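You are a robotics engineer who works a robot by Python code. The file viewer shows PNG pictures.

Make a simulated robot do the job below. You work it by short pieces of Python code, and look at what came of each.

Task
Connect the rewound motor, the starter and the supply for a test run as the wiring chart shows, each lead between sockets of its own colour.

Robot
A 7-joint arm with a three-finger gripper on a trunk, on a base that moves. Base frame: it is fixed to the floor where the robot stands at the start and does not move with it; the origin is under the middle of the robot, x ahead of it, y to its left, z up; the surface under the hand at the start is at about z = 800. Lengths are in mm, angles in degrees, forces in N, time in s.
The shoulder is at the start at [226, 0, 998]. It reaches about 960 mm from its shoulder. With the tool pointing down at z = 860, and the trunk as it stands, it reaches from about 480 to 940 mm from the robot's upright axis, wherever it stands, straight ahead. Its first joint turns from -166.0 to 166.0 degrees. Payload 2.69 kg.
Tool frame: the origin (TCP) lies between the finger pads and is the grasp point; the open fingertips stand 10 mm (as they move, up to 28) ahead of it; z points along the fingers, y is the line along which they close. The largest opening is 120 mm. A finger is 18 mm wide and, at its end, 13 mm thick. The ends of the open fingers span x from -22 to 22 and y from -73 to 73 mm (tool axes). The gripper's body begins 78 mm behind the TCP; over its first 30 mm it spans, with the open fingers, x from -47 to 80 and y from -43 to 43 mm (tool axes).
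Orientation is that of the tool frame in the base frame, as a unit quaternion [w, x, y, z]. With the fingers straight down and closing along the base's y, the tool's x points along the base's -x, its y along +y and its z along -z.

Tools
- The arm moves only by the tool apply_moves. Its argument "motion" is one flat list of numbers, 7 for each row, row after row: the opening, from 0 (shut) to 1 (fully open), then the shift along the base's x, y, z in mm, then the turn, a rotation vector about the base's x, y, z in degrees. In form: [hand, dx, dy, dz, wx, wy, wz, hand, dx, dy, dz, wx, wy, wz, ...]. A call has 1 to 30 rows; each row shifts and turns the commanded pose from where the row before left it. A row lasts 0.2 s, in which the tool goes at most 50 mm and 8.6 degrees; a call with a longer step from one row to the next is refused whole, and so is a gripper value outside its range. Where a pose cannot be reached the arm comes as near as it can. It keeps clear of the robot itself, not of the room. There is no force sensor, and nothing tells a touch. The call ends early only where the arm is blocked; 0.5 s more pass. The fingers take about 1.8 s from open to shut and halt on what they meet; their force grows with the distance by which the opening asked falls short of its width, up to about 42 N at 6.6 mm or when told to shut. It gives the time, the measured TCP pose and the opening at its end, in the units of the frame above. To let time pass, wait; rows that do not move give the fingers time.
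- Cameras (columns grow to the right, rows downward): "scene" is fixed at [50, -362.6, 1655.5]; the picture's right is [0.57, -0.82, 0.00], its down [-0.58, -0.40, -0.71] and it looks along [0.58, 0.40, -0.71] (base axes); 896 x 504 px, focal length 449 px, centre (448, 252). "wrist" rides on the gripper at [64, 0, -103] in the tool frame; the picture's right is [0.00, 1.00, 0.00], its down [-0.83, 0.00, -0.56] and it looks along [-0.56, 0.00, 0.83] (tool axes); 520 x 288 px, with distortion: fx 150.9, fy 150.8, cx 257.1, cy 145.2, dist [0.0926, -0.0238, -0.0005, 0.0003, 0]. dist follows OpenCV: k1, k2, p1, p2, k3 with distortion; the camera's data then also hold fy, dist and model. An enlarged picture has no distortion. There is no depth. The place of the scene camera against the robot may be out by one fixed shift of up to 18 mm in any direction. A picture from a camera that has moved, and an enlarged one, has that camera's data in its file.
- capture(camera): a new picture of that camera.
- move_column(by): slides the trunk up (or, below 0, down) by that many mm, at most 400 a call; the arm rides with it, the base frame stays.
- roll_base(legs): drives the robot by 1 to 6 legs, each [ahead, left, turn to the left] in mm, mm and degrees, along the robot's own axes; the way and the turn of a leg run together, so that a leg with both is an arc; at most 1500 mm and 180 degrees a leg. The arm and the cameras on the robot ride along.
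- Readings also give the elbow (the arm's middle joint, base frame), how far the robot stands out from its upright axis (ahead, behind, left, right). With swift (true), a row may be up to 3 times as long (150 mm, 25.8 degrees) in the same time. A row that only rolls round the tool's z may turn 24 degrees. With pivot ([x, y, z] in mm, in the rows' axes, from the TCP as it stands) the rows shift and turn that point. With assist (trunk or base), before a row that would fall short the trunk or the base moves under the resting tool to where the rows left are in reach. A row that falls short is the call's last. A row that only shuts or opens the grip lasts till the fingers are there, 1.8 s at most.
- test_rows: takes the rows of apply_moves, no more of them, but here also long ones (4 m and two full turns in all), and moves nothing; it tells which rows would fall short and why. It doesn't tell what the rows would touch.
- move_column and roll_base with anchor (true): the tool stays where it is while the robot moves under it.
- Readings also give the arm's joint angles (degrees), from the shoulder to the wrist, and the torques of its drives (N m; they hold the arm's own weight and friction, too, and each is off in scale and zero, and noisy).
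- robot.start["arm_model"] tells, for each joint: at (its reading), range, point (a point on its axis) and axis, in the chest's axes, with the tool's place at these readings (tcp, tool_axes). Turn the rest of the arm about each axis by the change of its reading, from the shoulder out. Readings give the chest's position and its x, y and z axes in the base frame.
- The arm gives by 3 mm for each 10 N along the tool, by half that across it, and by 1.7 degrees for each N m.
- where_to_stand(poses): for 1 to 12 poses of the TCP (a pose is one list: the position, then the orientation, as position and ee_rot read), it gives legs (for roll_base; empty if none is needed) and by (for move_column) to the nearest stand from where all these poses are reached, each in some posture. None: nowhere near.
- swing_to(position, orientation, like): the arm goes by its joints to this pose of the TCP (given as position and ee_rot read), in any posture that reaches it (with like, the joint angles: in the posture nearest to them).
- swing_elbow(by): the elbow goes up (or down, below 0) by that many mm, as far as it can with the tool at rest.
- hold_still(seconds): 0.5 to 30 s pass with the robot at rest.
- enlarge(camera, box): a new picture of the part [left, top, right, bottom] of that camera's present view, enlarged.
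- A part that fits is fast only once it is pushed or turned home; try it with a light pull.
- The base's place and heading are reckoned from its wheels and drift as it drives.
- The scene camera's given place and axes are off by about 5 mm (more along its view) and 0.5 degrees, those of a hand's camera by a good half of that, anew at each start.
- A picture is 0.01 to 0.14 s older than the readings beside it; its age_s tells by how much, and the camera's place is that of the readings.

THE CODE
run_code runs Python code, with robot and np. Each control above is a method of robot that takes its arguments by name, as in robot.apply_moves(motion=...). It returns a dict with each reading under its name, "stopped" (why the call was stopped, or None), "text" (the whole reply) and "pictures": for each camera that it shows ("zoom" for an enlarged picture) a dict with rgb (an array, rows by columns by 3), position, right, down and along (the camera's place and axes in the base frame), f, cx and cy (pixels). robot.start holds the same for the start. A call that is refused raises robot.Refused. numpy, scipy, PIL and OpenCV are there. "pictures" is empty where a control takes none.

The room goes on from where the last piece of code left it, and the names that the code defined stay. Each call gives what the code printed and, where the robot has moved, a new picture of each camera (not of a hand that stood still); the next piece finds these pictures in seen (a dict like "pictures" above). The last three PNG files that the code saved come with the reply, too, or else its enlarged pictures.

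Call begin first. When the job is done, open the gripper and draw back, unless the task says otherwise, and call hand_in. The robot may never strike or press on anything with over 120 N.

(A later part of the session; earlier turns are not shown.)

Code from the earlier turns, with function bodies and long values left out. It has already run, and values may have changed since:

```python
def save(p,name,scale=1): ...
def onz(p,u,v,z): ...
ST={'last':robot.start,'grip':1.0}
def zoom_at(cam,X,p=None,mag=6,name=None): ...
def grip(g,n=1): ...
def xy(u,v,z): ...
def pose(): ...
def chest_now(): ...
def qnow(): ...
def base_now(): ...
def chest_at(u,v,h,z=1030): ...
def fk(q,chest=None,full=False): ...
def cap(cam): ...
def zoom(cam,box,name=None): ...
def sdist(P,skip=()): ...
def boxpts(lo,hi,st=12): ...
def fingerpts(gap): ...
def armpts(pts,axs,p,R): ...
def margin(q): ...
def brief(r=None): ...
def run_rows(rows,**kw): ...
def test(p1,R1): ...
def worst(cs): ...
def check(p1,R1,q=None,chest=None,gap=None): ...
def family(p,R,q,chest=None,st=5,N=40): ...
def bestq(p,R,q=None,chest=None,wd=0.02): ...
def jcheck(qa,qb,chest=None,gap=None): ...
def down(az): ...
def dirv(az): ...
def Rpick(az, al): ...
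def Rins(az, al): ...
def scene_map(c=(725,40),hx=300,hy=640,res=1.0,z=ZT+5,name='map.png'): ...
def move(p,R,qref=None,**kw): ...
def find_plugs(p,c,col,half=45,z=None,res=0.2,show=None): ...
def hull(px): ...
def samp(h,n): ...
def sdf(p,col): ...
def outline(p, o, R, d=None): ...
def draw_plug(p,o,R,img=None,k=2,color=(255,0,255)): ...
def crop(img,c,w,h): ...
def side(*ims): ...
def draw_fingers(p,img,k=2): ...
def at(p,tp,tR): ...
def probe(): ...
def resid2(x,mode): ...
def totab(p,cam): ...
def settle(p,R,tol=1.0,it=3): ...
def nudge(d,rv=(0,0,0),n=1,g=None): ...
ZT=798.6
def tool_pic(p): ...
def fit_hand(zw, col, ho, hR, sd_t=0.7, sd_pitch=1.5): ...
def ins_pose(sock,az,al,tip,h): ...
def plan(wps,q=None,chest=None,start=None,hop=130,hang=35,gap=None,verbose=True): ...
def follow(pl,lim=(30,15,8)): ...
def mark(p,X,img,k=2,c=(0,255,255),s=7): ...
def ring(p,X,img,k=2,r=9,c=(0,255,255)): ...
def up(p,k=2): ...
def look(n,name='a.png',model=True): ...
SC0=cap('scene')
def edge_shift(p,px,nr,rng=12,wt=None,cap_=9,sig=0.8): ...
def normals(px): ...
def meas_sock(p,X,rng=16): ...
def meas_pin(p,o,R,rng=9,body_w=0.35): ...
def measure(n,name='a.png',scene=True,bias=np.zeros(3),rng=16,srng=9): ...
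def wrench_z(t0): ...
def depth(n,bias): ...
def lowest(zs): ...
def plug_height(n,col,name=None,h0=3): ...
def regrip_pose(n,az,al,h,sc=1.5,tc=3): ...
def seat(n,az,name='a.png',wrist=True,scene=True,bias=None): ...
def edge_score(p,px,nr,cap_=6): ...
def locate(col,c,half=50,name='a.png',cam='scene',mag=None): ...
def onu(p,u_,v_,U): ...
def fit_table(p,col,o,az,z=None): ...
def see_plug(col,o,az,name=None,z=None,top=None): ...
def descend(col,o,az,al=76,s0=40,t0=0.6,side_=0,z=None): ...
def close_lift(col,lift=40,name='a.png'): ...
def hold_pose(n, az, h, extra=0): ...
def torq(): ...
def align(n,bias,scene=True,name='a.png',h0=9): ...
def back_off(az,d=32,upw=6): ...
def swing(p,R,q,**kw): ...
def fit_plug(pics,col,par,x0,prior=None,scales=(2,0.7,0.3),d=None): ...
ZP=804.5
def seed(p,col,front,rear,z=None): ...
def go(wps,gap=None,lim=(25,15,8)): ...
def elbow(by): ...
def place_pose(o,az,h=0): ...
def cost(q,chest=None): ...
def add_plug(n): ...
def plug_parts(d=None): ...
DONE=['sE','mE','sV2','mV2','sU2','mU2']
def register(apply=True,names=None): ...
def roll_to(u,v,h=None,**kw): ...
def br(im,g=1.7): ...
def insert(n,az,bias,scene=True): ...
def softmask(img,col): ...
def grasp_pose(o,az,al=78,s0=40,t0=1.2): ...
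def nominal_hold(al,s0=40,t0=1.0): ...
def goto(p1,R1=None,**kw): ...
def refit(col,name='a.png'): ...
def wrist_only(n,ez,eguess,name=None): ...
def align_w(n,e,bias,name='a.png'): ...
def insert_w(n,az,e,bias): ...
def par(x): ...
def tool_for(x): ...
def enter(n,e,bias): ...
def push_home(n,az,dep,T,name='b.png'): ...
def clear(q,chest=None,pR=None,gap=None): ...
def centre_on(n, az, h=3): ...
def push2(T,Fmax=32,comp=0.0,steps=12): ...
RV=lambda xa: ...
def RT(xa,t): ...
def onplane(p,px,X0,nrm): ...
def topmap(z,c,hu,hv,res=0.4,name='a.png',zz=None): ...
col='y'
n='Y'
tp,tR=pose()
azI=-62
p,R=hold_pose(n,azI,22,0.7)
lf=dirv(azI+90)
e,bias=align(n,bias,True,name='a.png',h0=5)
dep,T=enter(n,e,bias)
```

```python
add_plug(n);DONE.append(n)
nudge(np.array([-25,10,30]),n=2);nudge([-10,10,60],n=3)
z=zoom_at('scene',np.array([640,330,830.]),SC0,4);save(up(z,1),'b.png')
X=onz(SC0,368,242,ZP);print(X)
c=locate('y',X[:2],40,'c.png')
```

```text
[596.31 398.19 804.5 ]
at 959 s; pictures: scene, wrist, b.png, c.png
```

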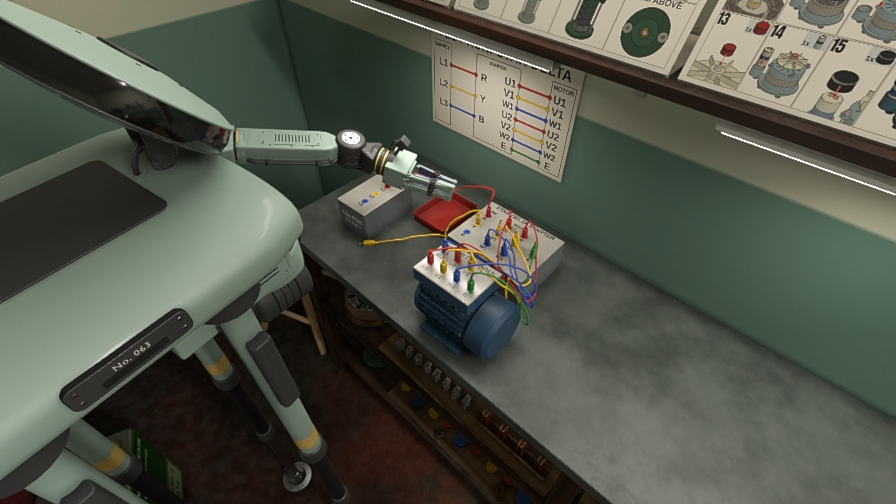

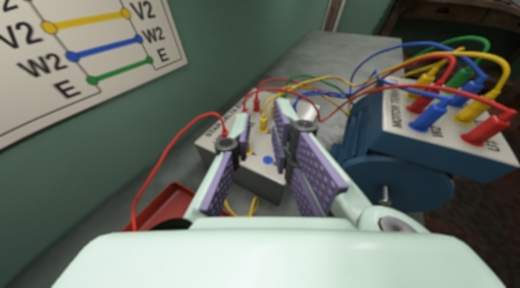

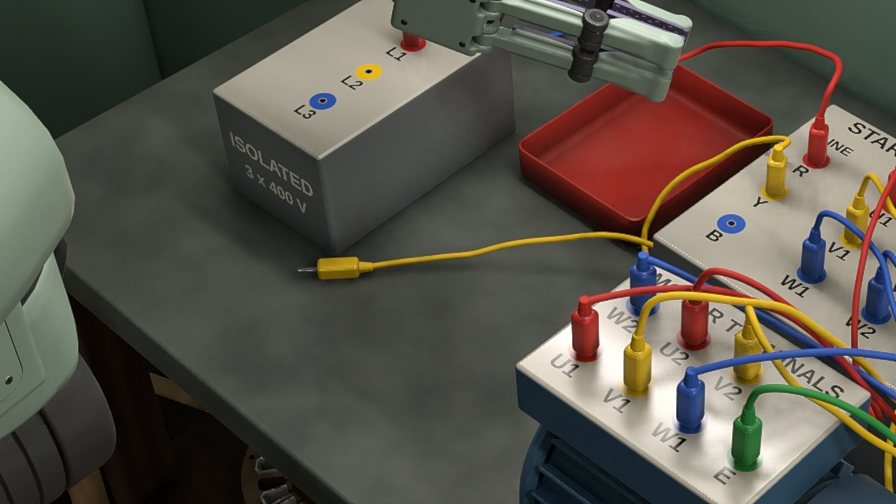

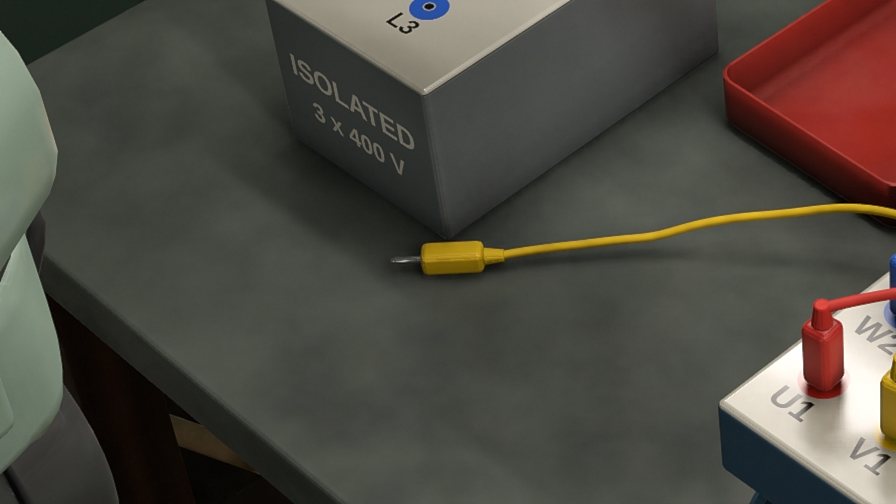

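```python
z=zoom_at('scene',np.r_[X[:2],ZP],SC0,6)
o,az,ql=seed(z,'y',(423,259),(483,256))
topmap(z,[590,390],50,60,0.15,'a.png',ZT+3)
for lean in (0,-6,-10,6):
    ST['lean']=lean
    gp,gR=grasp_pose(o,az,76);q=bestq(gp,gR,qnow())
    P=fingerpts(19)@gR.T+gp;d,w=sdist(P,skip=('arch','arch2','table'))
    print(lean,gp.round(),None if q is None else (q.round().tolist(),clear(q,pR=(gp,gR),gap=19)),d.min().round(1))
ST['lean']=0
```

```text
seed [586. 403. 804.] 137 -> [585.5 403.5 804.5] 136.8 1.0
0 [604. 386. 832.] ([-71.0, 105.0, 91.0, 127.0, 78.0, 94.0, -4.0], [(57.8, 'supply', 19), (20.0, 'supply'), (-6.1, 'supply')]) -6.1
-6 [602. 384. 832.] ([-71.0, 103.0, 90.0, 131.0, 84.0, 97.0, -10.0], [(63.7, 'supply', 19), (25.9, 'supply'), (-5.8, 'supply')]) -5.8
-10 [601. 383. 832.] ([-70.0, 107.0, 91.0, 134.0, 85.0, 93.0, -13.0], [(67.4, 'supply', 19), (30.1, 'supply'), (-5.5, 'supply')]) -5.5
6 [606. 388. 832.] ([-70.0, 102.0, 91.0, 123.0, 74.0, 96.0, 0.0], [(51.7, 'supply', 19), (12.0, 'supply'), (-8.8, 'supply')]) -8.8
at 959 s; pictures: a.png
```

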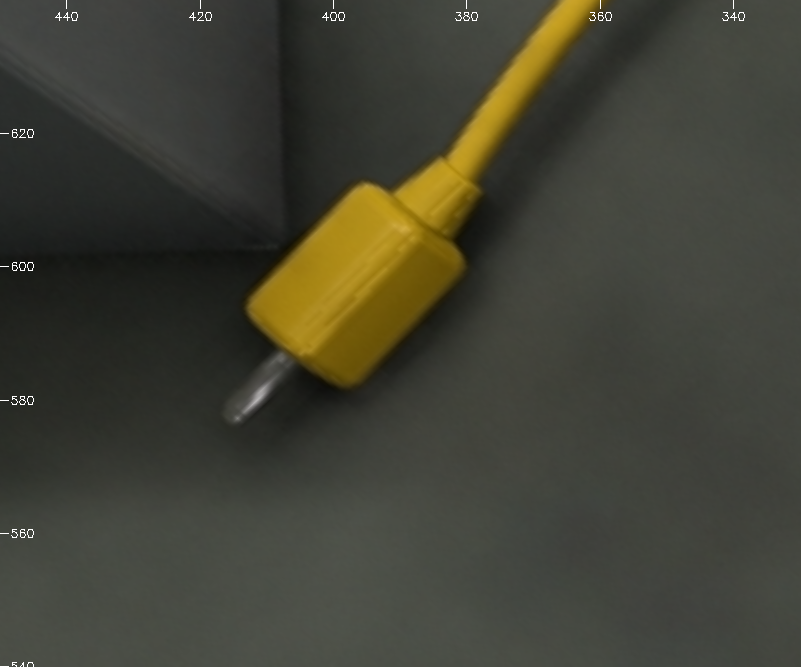

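```python
for lean in (0,-6):
  for s0 in (50,54,58):
    ST['lean']=lean
    gp,gR=grasp_pose(o,az,76,s0,1.0);q=bestq(gp,gR,qnow())
    P=fingerpts(18)@gR.T+gp;d,w=sdist(P,skip=('arch','arch2','table'))
    print(lean,s0,gp.round(),clear(q,pR=(gp,gR),gap=18),d.min().round(1),((P[np.argmin(d)]-gp)@gR).round())
ST['lean']=0
gp,gR=grasp_pose(o,az,76,58,1.0);grip(18/120)
go([(np.array([690,260,1030.]),pose()[1]),(np.array([650,320,1000.]),gR),(gp-gR[:,2]*110,gR),(gp-gR[:,2]*75,gR)],lim=(25,15,8))
o,az,ql=see_plug(col,o,az,'a.png')
w=cap('wrist');z=zoom_at('wrist',np.array([600,395,ZP]),w,3.5);save(up(z,2),'b.png');topmap(z,[600,390],50,60,0.15,'c.png',ZT)
```

```text
0 50 [611. 379. 832.] [(60.9, 'supply', 19), (21.6, 'supply'), (1.1, 'supply')] 1.1 [ -9. -22.  28.]
0 54 [614. 377. 832.] [(62.3, 'supply', 19), (22.8, 'supply'), (1.6, 'table')] 3.8 [ -9. -22.  28.]
0 58 [617. 374. 832.] [(63.8, 'supply', 19), (23.7, 'supply'), (1.6, 'table')] 6.6 [ -9. -22.  28.]
-6 50 [609. 377. 832.] [(67.4, 'supply', 19), (28.2, 'supply'), (-0.7, 'table')] 1.4 [ -9. -22.  28.]
-6 54 [612. 374. 832.] [(69.1, 'supply', 19), (29.1, 'supply'), (-0.7, 'table')] 4.1 [ -9. -22.  28.]
-6 58 [615. 372. 832.] [(70.8, 'supply', 19), (30.1, 'supply'), (-0.7, 'table')] 6.9 [ -9. -22.  28.]
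clear [(49.2, 'shelf'), (89.7, 'pL1'), (19.0, 'supply')] hops 6
t 966.6 p [630.1 362.2 904.6] z [-0.18  0.17 -0.97] x [ 0.71 -0.66 -0.24] gap 18.1 J [-66, 110, 83, 121, 69, 100, -4] elb 1148
plug [582.8 402.2 804.5] 136.8 roll -1 q 1.0
at 967 s; pictures: scene, wrist, a.png, b.png, c.png
```

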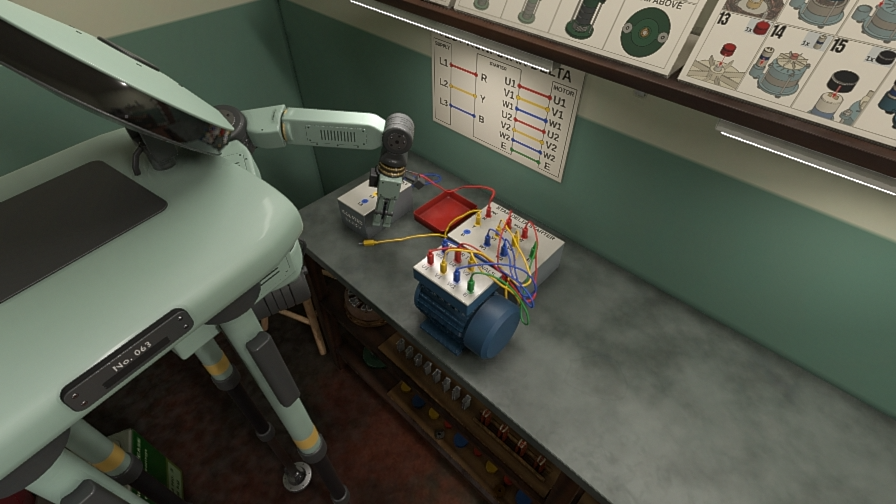

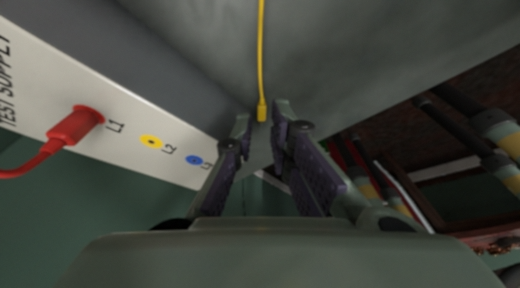

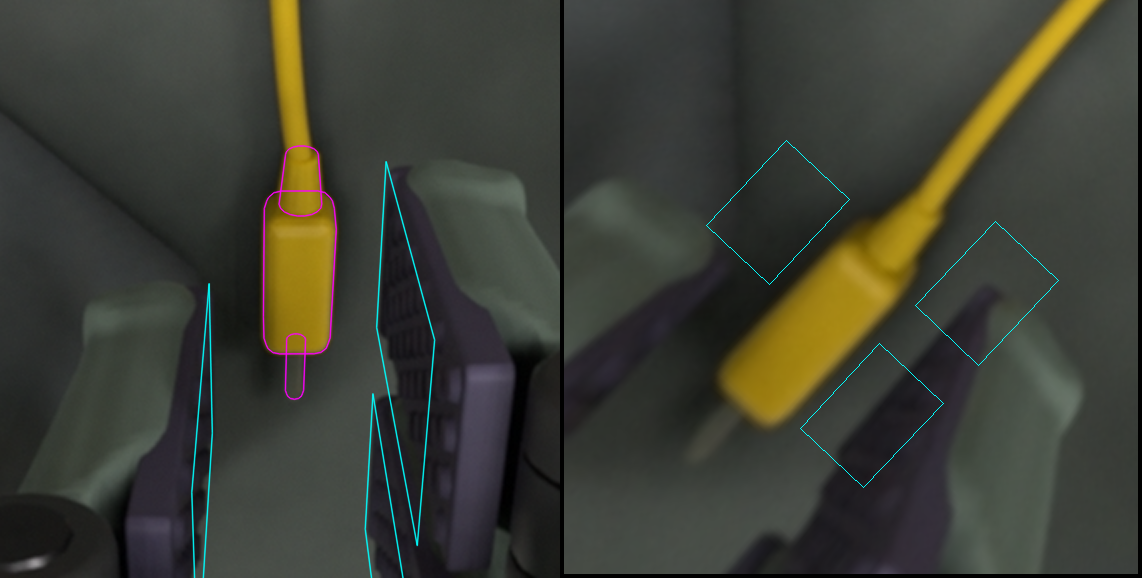

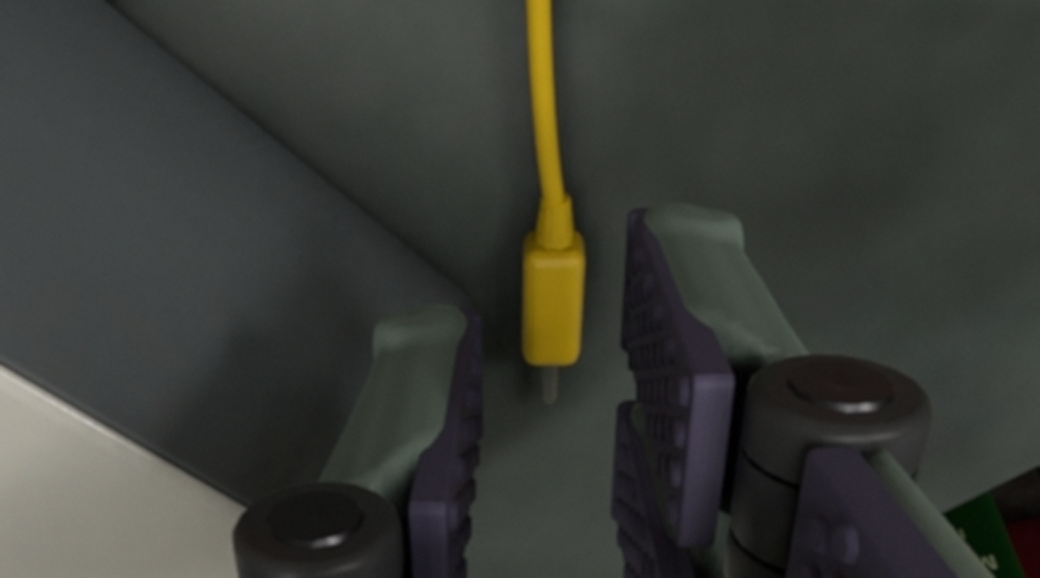

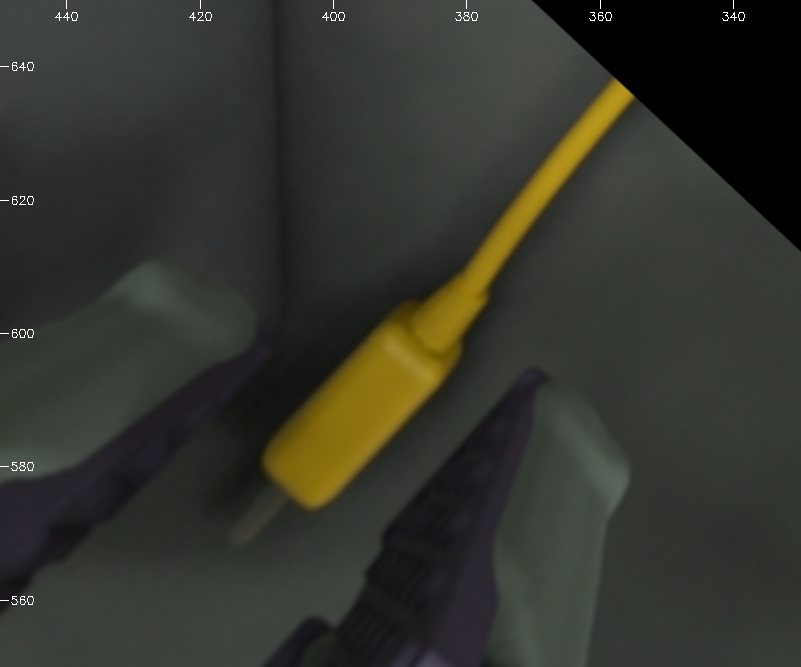

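```python
gp,gR=grasp_pose(o,az,76,53,1.2)
P=fingerpts(18)@gR.T+gp;print(sdist(P,skip=('arch','arch2','table'))[0].min())
goto(gp-gR[:,2]*30,gR,step=10,lim=(20,10,0));T=torq()
goto(gp,gR,step=5,lim=(20,10,0));print(wrench_z(T).round(1))
grip(0,2);print(ST['last']['finger_gap'])
save(up(zoom('wrist',[200,80,320,160]),2),'a.png')
nudge([-3,-8,8],n=2);nudge([2,-50,0],n=4);nudge([0,0,-7.5],n=2)
grip(24/120)
o=o+[-1,-58,0]
gp,gR=grasp_pose(o,az,76);goto(gp-gR[:,2]*40,gR,step=12)
o,az,ql=see_plug(col,o,az,'b.png')
```

```text
4.521715006472107
t 968.0 p [616.  370.2 862. ] z [-0.18  0.17 -0.97] x [ 0.71 -0.66 -0.24] gap 18.1 J [-68, 107, 88, 125, 74, 96, -5] elb 1126
t 970.0 p [612.3 375.8 831.6] z [-0.17  0.16 -0.97] x [ 0.71 -0.67 -0.24] gap 18.1 J [-69, 105, 91, 126, 78, 94, -5] elb 1114
[0.  0.  1.5]
12.0
t 976.1 p [606.8 320.5 870. ] z [-0.17  0.16 -0.97] x [ 0.71 -0.67 -0.24] gap 23.9 J [-63, 108, 86, 128, 70, 96, -13] elb 1140
plug [571.  343.8 804.5] 169.0 roll 157 q 1.0
at 976 s; pictures: scene, wrist, a.png, b.png
```

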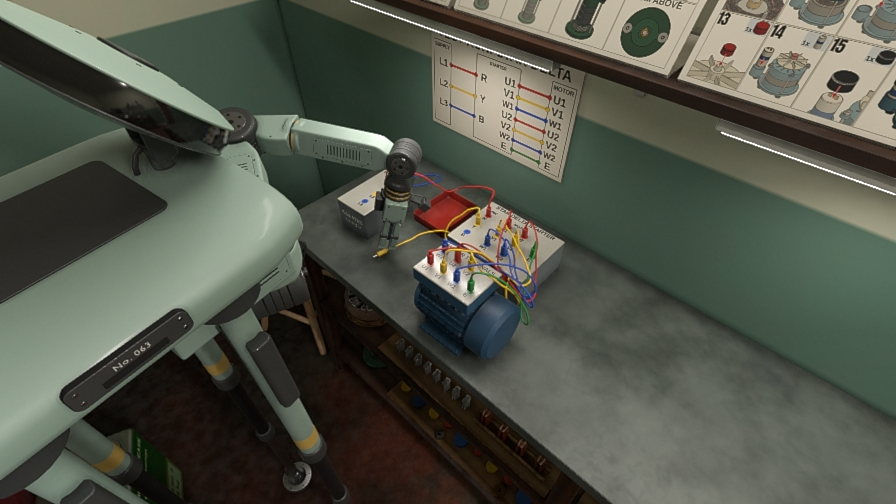

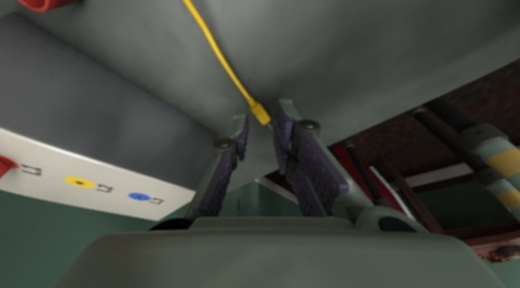

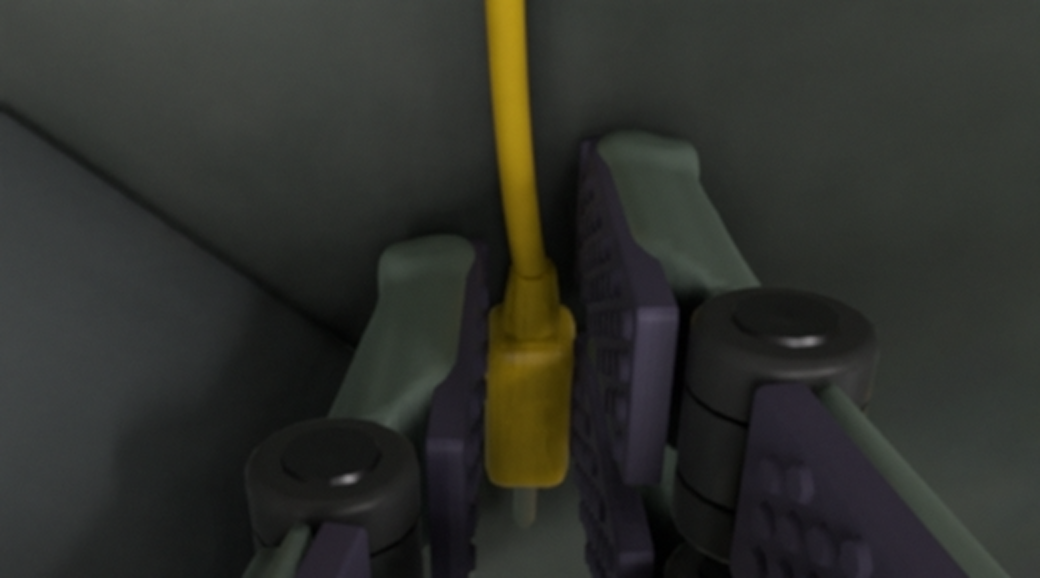

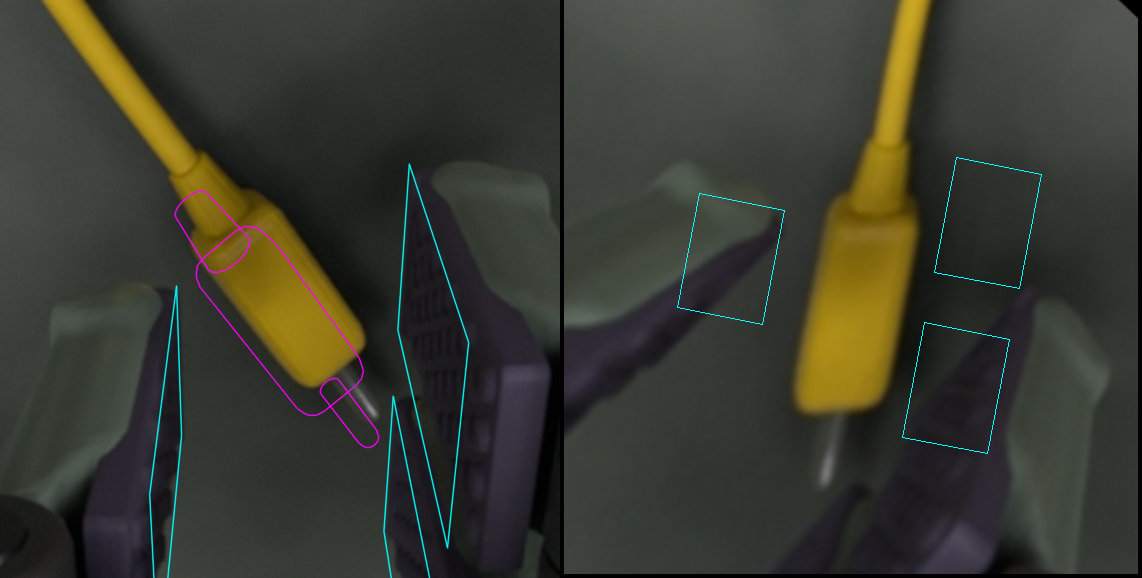

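```python
o=np.array([574.,341.5,ZP]);az=169
gp,gR=grasp_pose(o,az,76);goto(gp-gR[:,2]*45,gR,step=12)
o,az,ql=see_plug(col,o,az,'b.png')
```

```text
t 977.6 p [609.2 334.3 875.5] z [-0.25  0.05 -0.97] x [ 0.95 -0.18 -0.25] gap 23.9 J [-66, 110, 88, 123, 63, 92, -37] elb 1152
plug [576.8 337.3 804.5] 169.0 roll -24 q 0.97
at 978 s; pictures: scene, wrist, b.png
```

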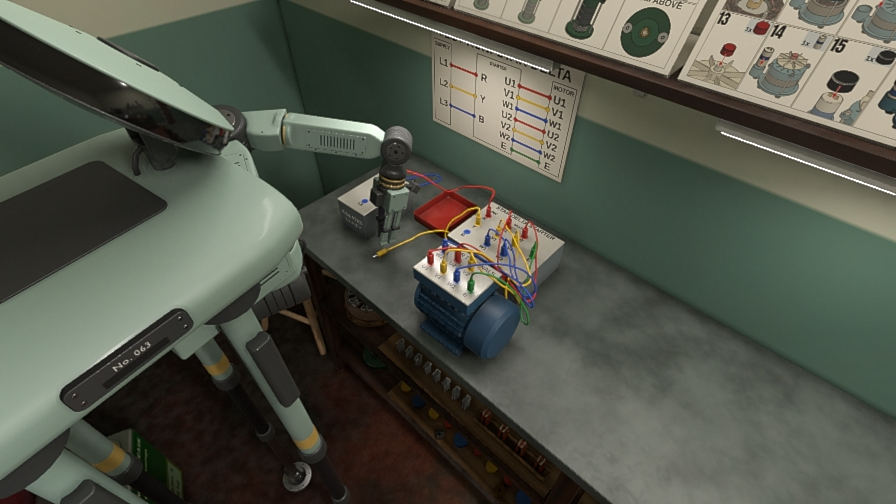

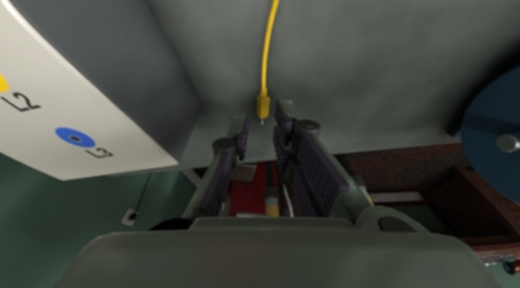

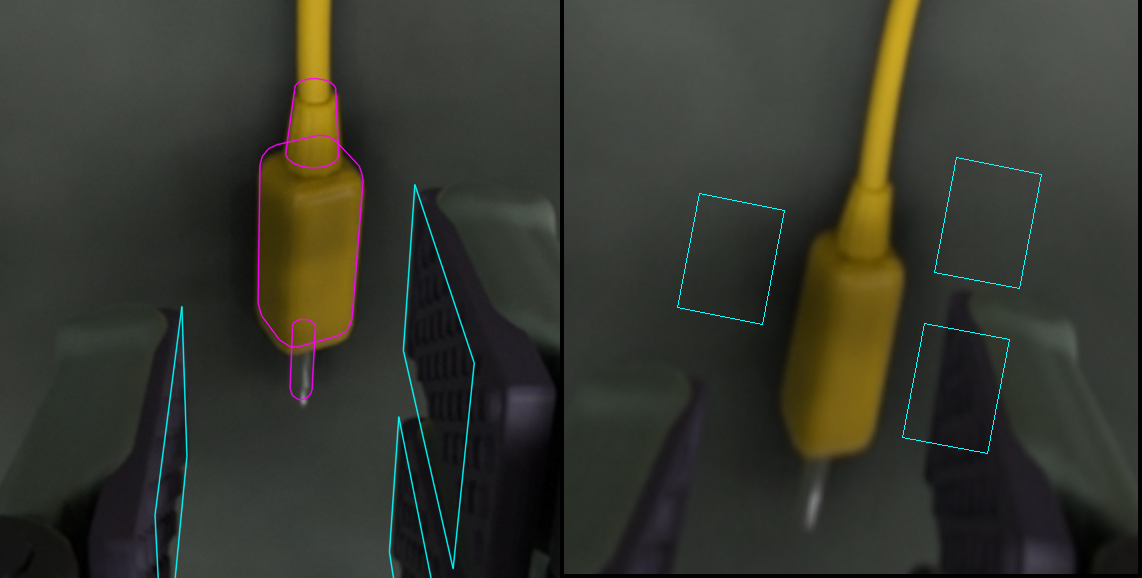

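```python
o,az=descend(col,o,az,s0=39.5);close_lift(col,name='a.png');brief()
```

```text
plug [576.7 337.8 804.5] 168.7 roll -24 q 0.99
plug [576.1 338.6 804.5] 168.8 roll -22 q 0.99
left [ 0.1 -0.3 -1.2]
hold [-18.6  -0.7  32.7] q 0.63 pin [-0.76 -0.64] 0.32 alpha 76.0 yaw -0.0
gap 12.9 12.9
t 981.8 p [601.8 333.3 871.5] z [-0.23  0.05 -0.97] x [ 0.95 -0.19 -0.24] gap 12.9 J [-67, 110, 87, 125, 64, 92, -37] elb 1144
at 982 s; pictures: scene, wrist, a.png
```

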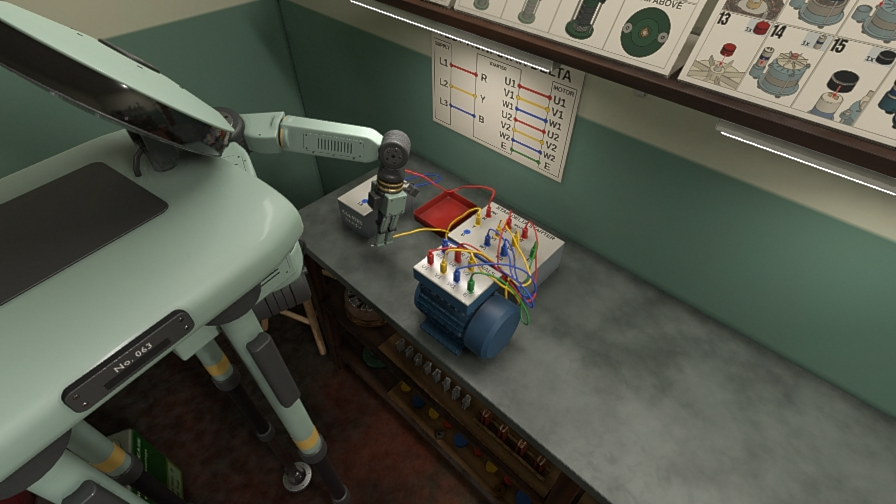

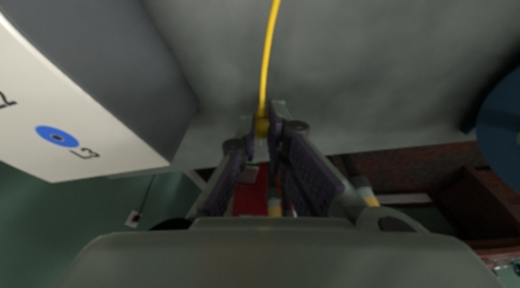

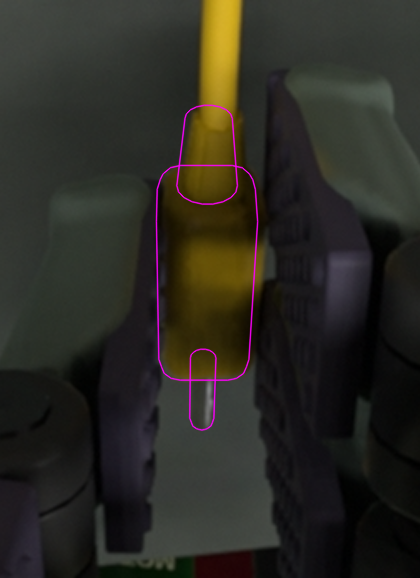

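```python
n='L2';azI=-55;tp,tR=pose()
p,R=hold_pose(n,azI,22,0.7)
wps=[(np.array([625,320,990.]),tR),(np.array([640,360,1080.]),R),(p+[0,0,90],R),(p+[0,0,30],R),(p,R)]
go(wps,lim=(18,15,5));refit(col,'a.png')
e,bias=measure(n,'b.png',bias=np.array([0.7,3.3,-0.7]),rng=24,srng=12)
save(up(zoom_at('scene',np.array([750,320,900.]),SC0,3.5),1),'c.png')
```

```text
clear [(64.5, 'shelf'), (45.0, 'supply'), (24.7, 'pL1')] hops 7
posture differs [-101.  103.   63.  127.   43.   60.   17.] [-96.  94.  58. 127.  51.  68.   9.]
t 991.8 p [670.3 474.8 951.7] z [ 0.55 -0.79 -0.25] x [ 0.15 -0.21  0.97] gap 12.4 J [-101, 101, 101, 106, 2, 58, 96] elb 1087
hold [-18.6  -0.4  32.7] q 0.59 pin [-0.46  0.57] 0.59 alpha 76.0 yaw -0.0
tip-sock [ 0.12  4.6  21.98] bias [ 0.38  4.83 -0.78] scores 0.71 0.63 res [-0.    0.02]
at 992 s; pictures: scene, wrist, a.png, b.png, c.png
```

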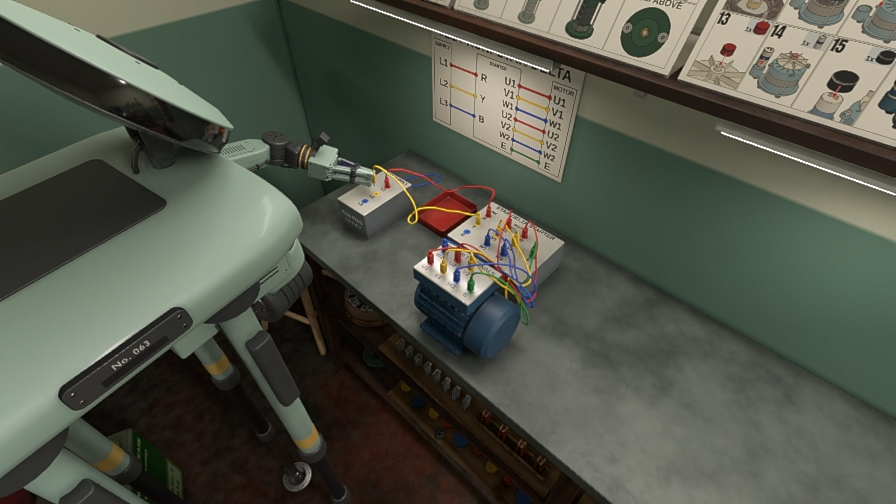

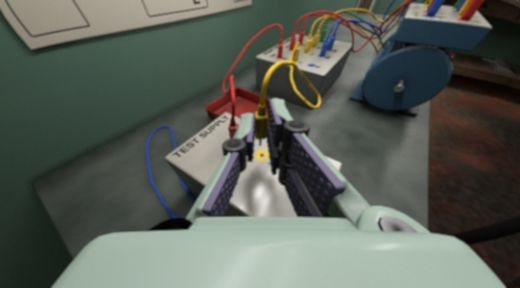

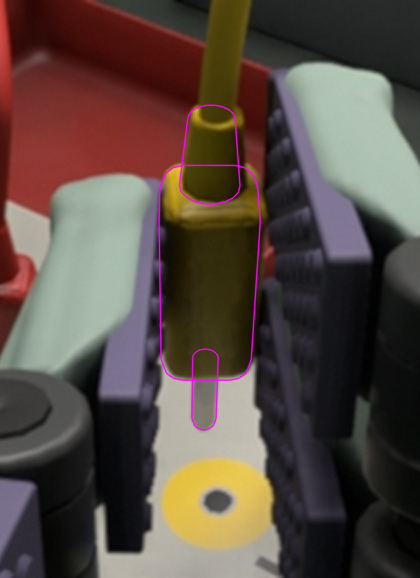

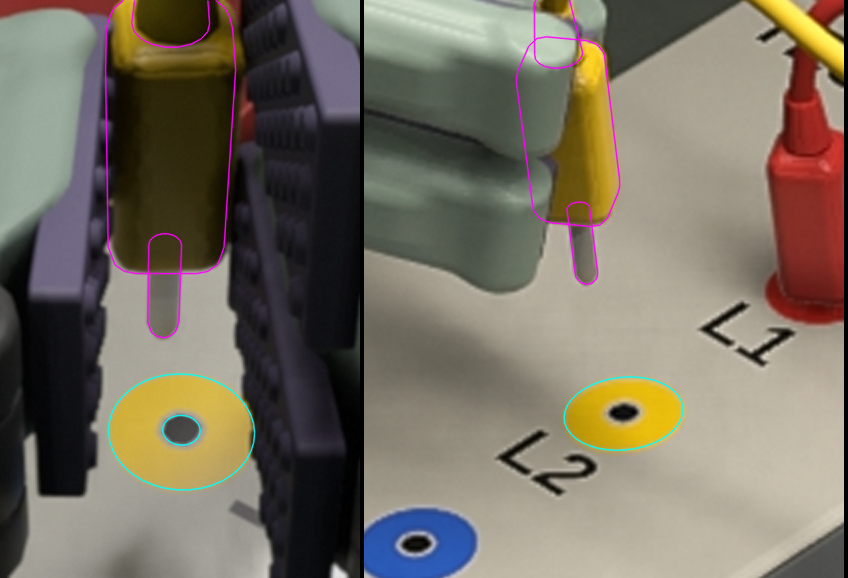

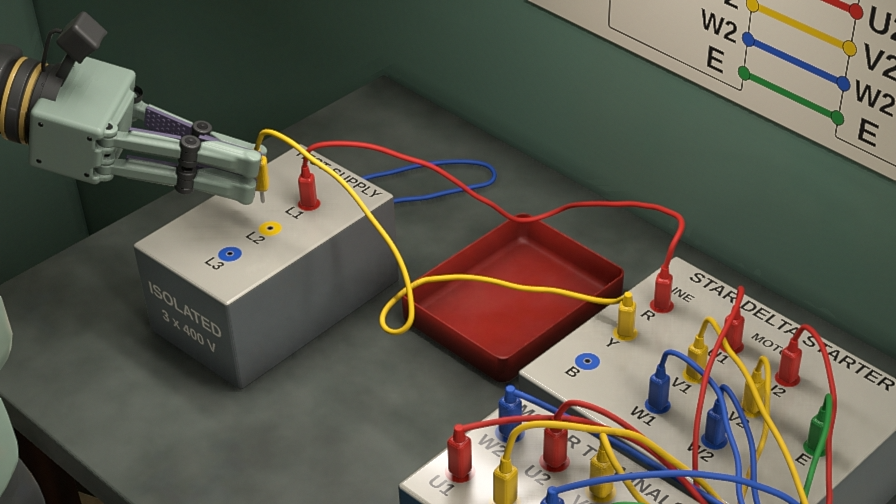

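```python
bias=insert(n,azI,bias)
```

```text
tip-sock [ 0.08  4.69 22.11] bias [ 0.34  4.91 -0.64] scores 0.72 0.63 res [-0.04  0.05]
tip-sock [-0.76 -0.95  9.03] bias [-1.45  4.98 -0.29] scores 0.57 0.6 res [ 0.1  -0.07]
tip-sock [-0.04  1.14  4.68] bias [1.42 4.25 0.26] scores 0.5 0.55 res [ 0.03 -0.06]
tip-sock [-0.01 -0.19  5.08] bias [-0.25  4.96  0.15] scores 0.56 0.55 res [ 0.1  -0.08]
enter (cmd,depth,N) [(3.5, 3.1, 1.6), (6.0, 3.7, 3.6), (8.5, 8.8, 3.7), (11.0, 9.4, 6.1)] dmax 10.3
regrip [ 4.5 -6.4  4.7] gap 12.3 push (cmd,moved,N) [(2.5, 0.5, 6.8), (5.0, 2.8, 10.3), (7.5, 4.3, 8.1), (10.0, 7.1, 11.7), (12.5, 7.2, 17.0), (15.0, 7.4, 24.4), (17.5, 7.6, 31.9)]
L2 scene h -1.0 0.6 ring [0.1 0.5] 0.74
L2 wrist h 0.25 0.47 ring [ 19.  -12.6] 0.65
at 1006 s; pictures: scene, wrist, a.png, b.png
```

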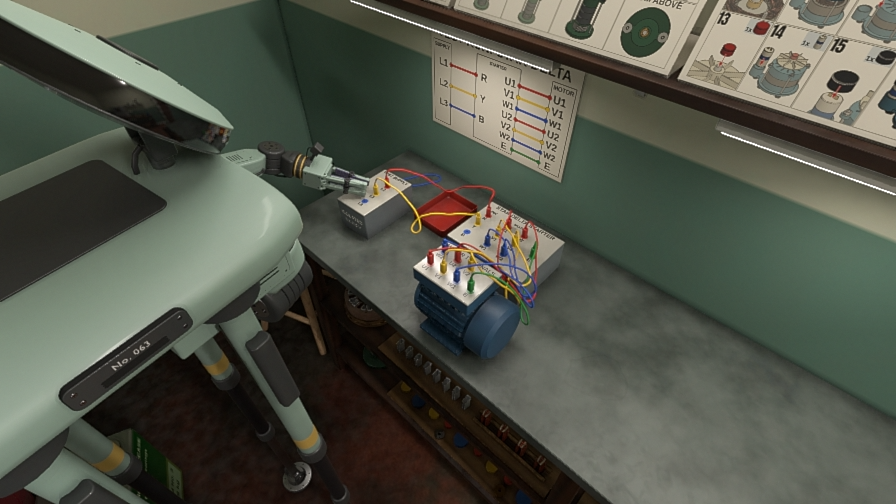

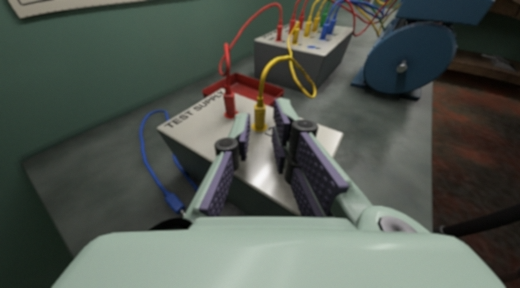

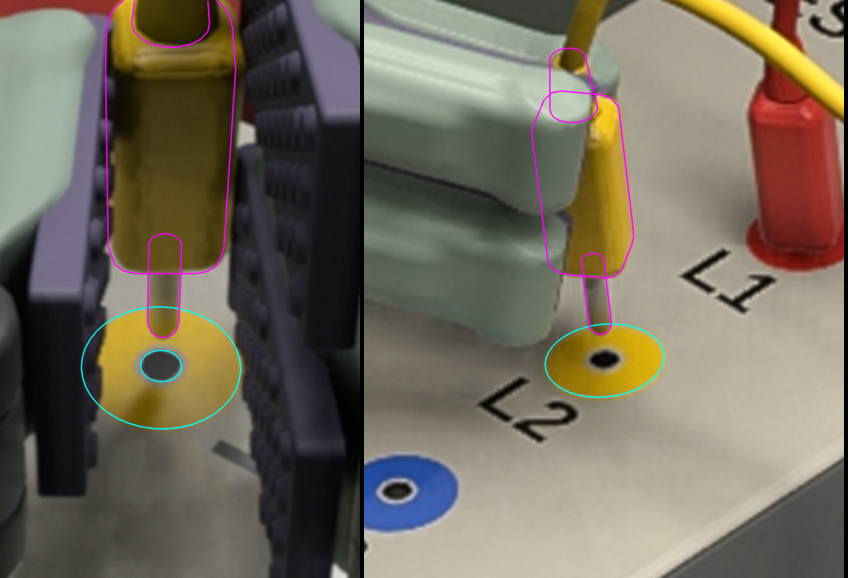

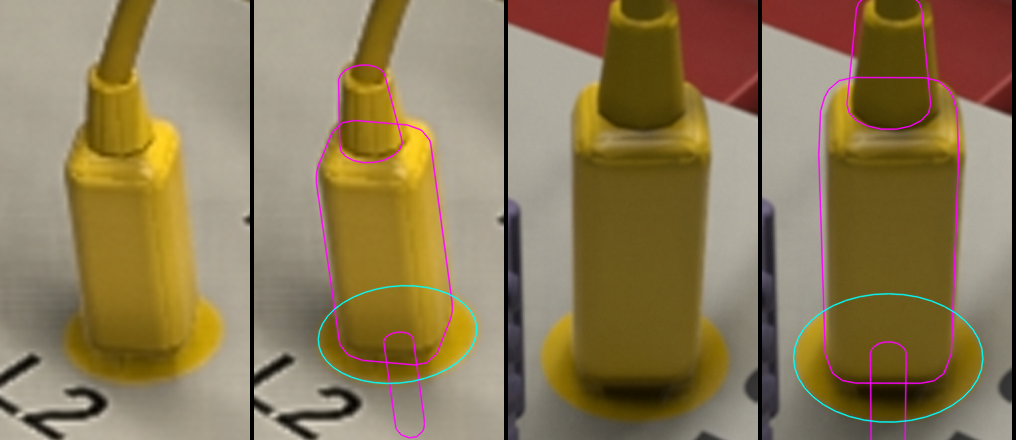

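```python
nudge([-15,25,80],n=3)
gR=Rpick(165,76)
go([(np.array([700,590,1000.]),gR),(np.array([760,585,940.]),gR)],lim=(25,15,8))
w=cap('wrist');save(up(w,2),'a.png')
z=zoom_at('wrist',np.array([760,570,ZP]),w,2.5);save(up(z,2),'b.png');topmap(z,[760,570],70,90,0.22,'c.png')
```

```text
clear [(39.0, 'shelf'), (108.5, 'wall'), (41.4, 'supply')] hops 4
t 1011.8 p [759.6 584.8 940.1] z [-0.24  0.06 -0.97] x [ 0.94 -0.25 -0.24] gap 21.4 J [-56, 109, 95, 65, 74, 107, 15] elb 1137
at 1012 s; pictures: scene, wrist, a.png, b.png, c.png
```

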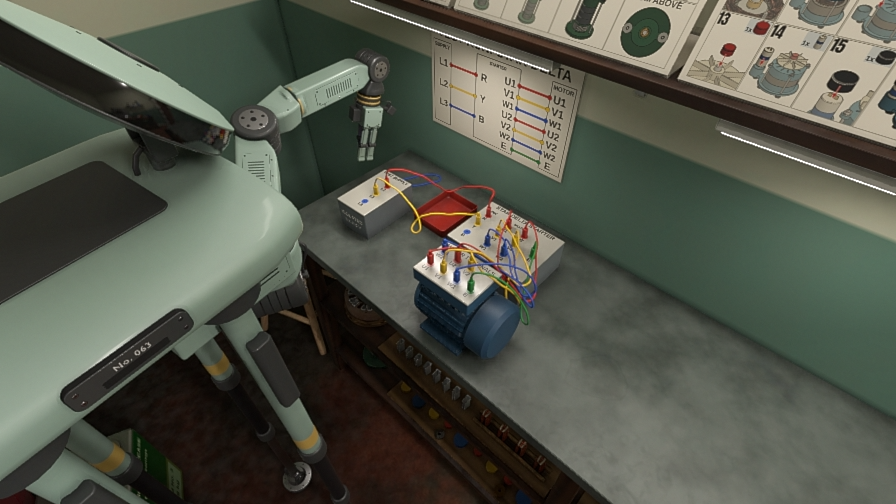

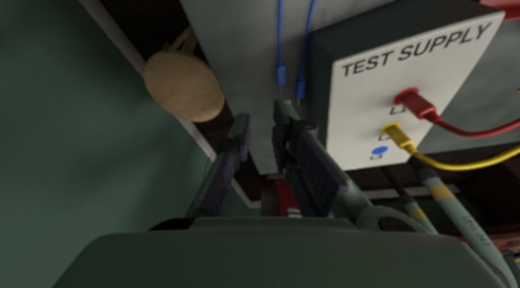

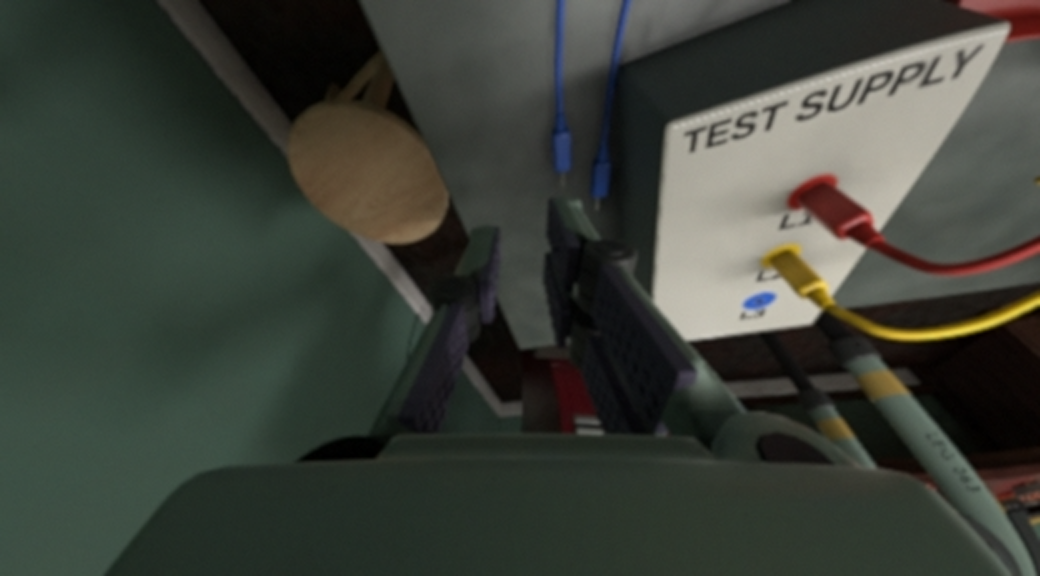

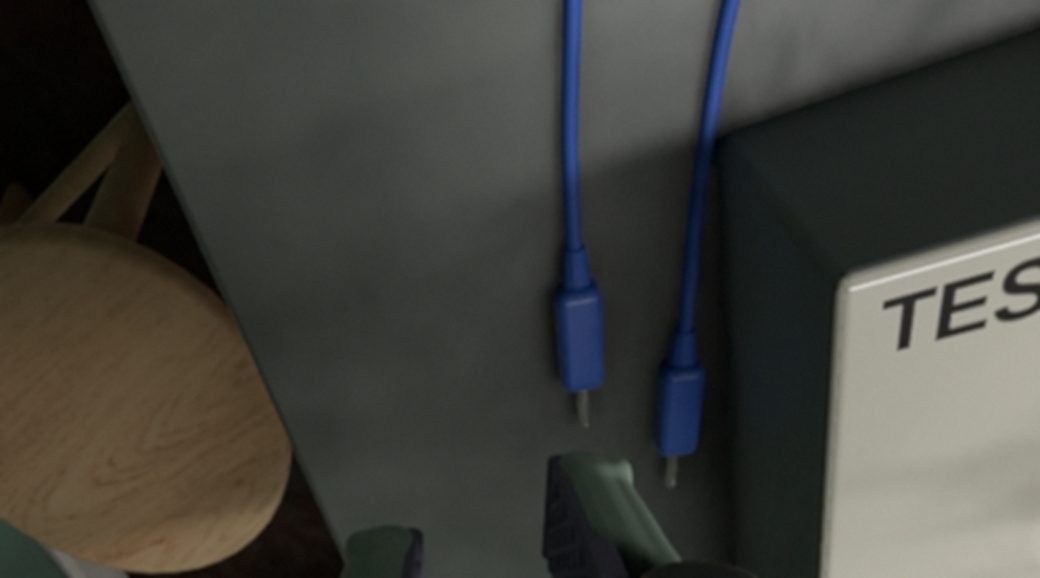

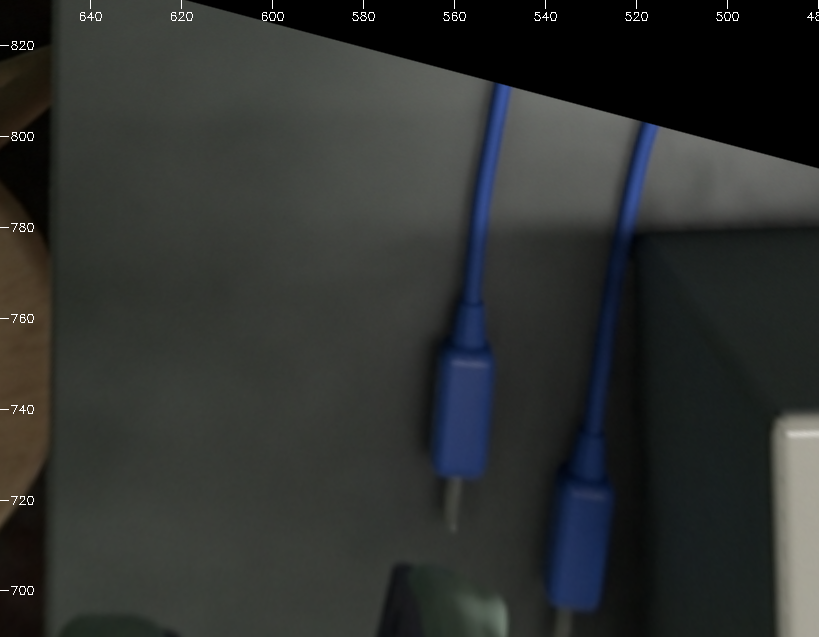

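```python
for px in [(110,22),(160,85),(205,150)]: print(onz(w,*px,0).round(), onz(w,*px,100).round())
col='b';o=np.array([726,560,ZP]);az=175
for lean in (0,6,10):
    ST['lean']=lean;gp,gR=grasp_pose(o,az,76);q=bestq(gp,gR,qnow());P=fingerpts(18)@gR.T+gp
    print(lean,clear(q,pR=(gp,gR),gap=18),sdist(P,skip=('arch','arch2','table'))[0].min().round(1))
ST['lean']=6;gp,gR=grasp_pose(o,az,76);grip(19/120)
goto(gp-gR[:,2]*45,gR,step=15,lim=(20,10,0))
o,az,ql=see_plug(col,o,az,'a.png')
```

```text
[ 841. 1334.    0.] [ 841. 1259.  100.]
[ 506. 1333.    0.] [ 539. 1258.  100.]
[-188. 1393.    0.] [ -88. 1312.  100.]
0 [(52.7, 'supply', 19), (16.5, 'supply'), (-2.2, 'supply')] -2.2
6 [(59.5, 'supply', 19), (20.5, 'supply'), (2.7, 'table')] 5.0
10 [(64.6, 'supply', 19), (23.6, 'supply'), (1.1, 'table')] 10.5
t 1014.1 p [762.2 563.  873.7] z [-0.25 -0.08 -0.96] x [ 0.96 -0.11 -0.24] gap 18.5 J [-56, 102, 97, 66, 71, 104, 4] elb 1097
plug [726.1 559.1 804.5] 174.9 roll -2 q 0.92
at 1014 s; pictures: scene, wrist, a.png
```

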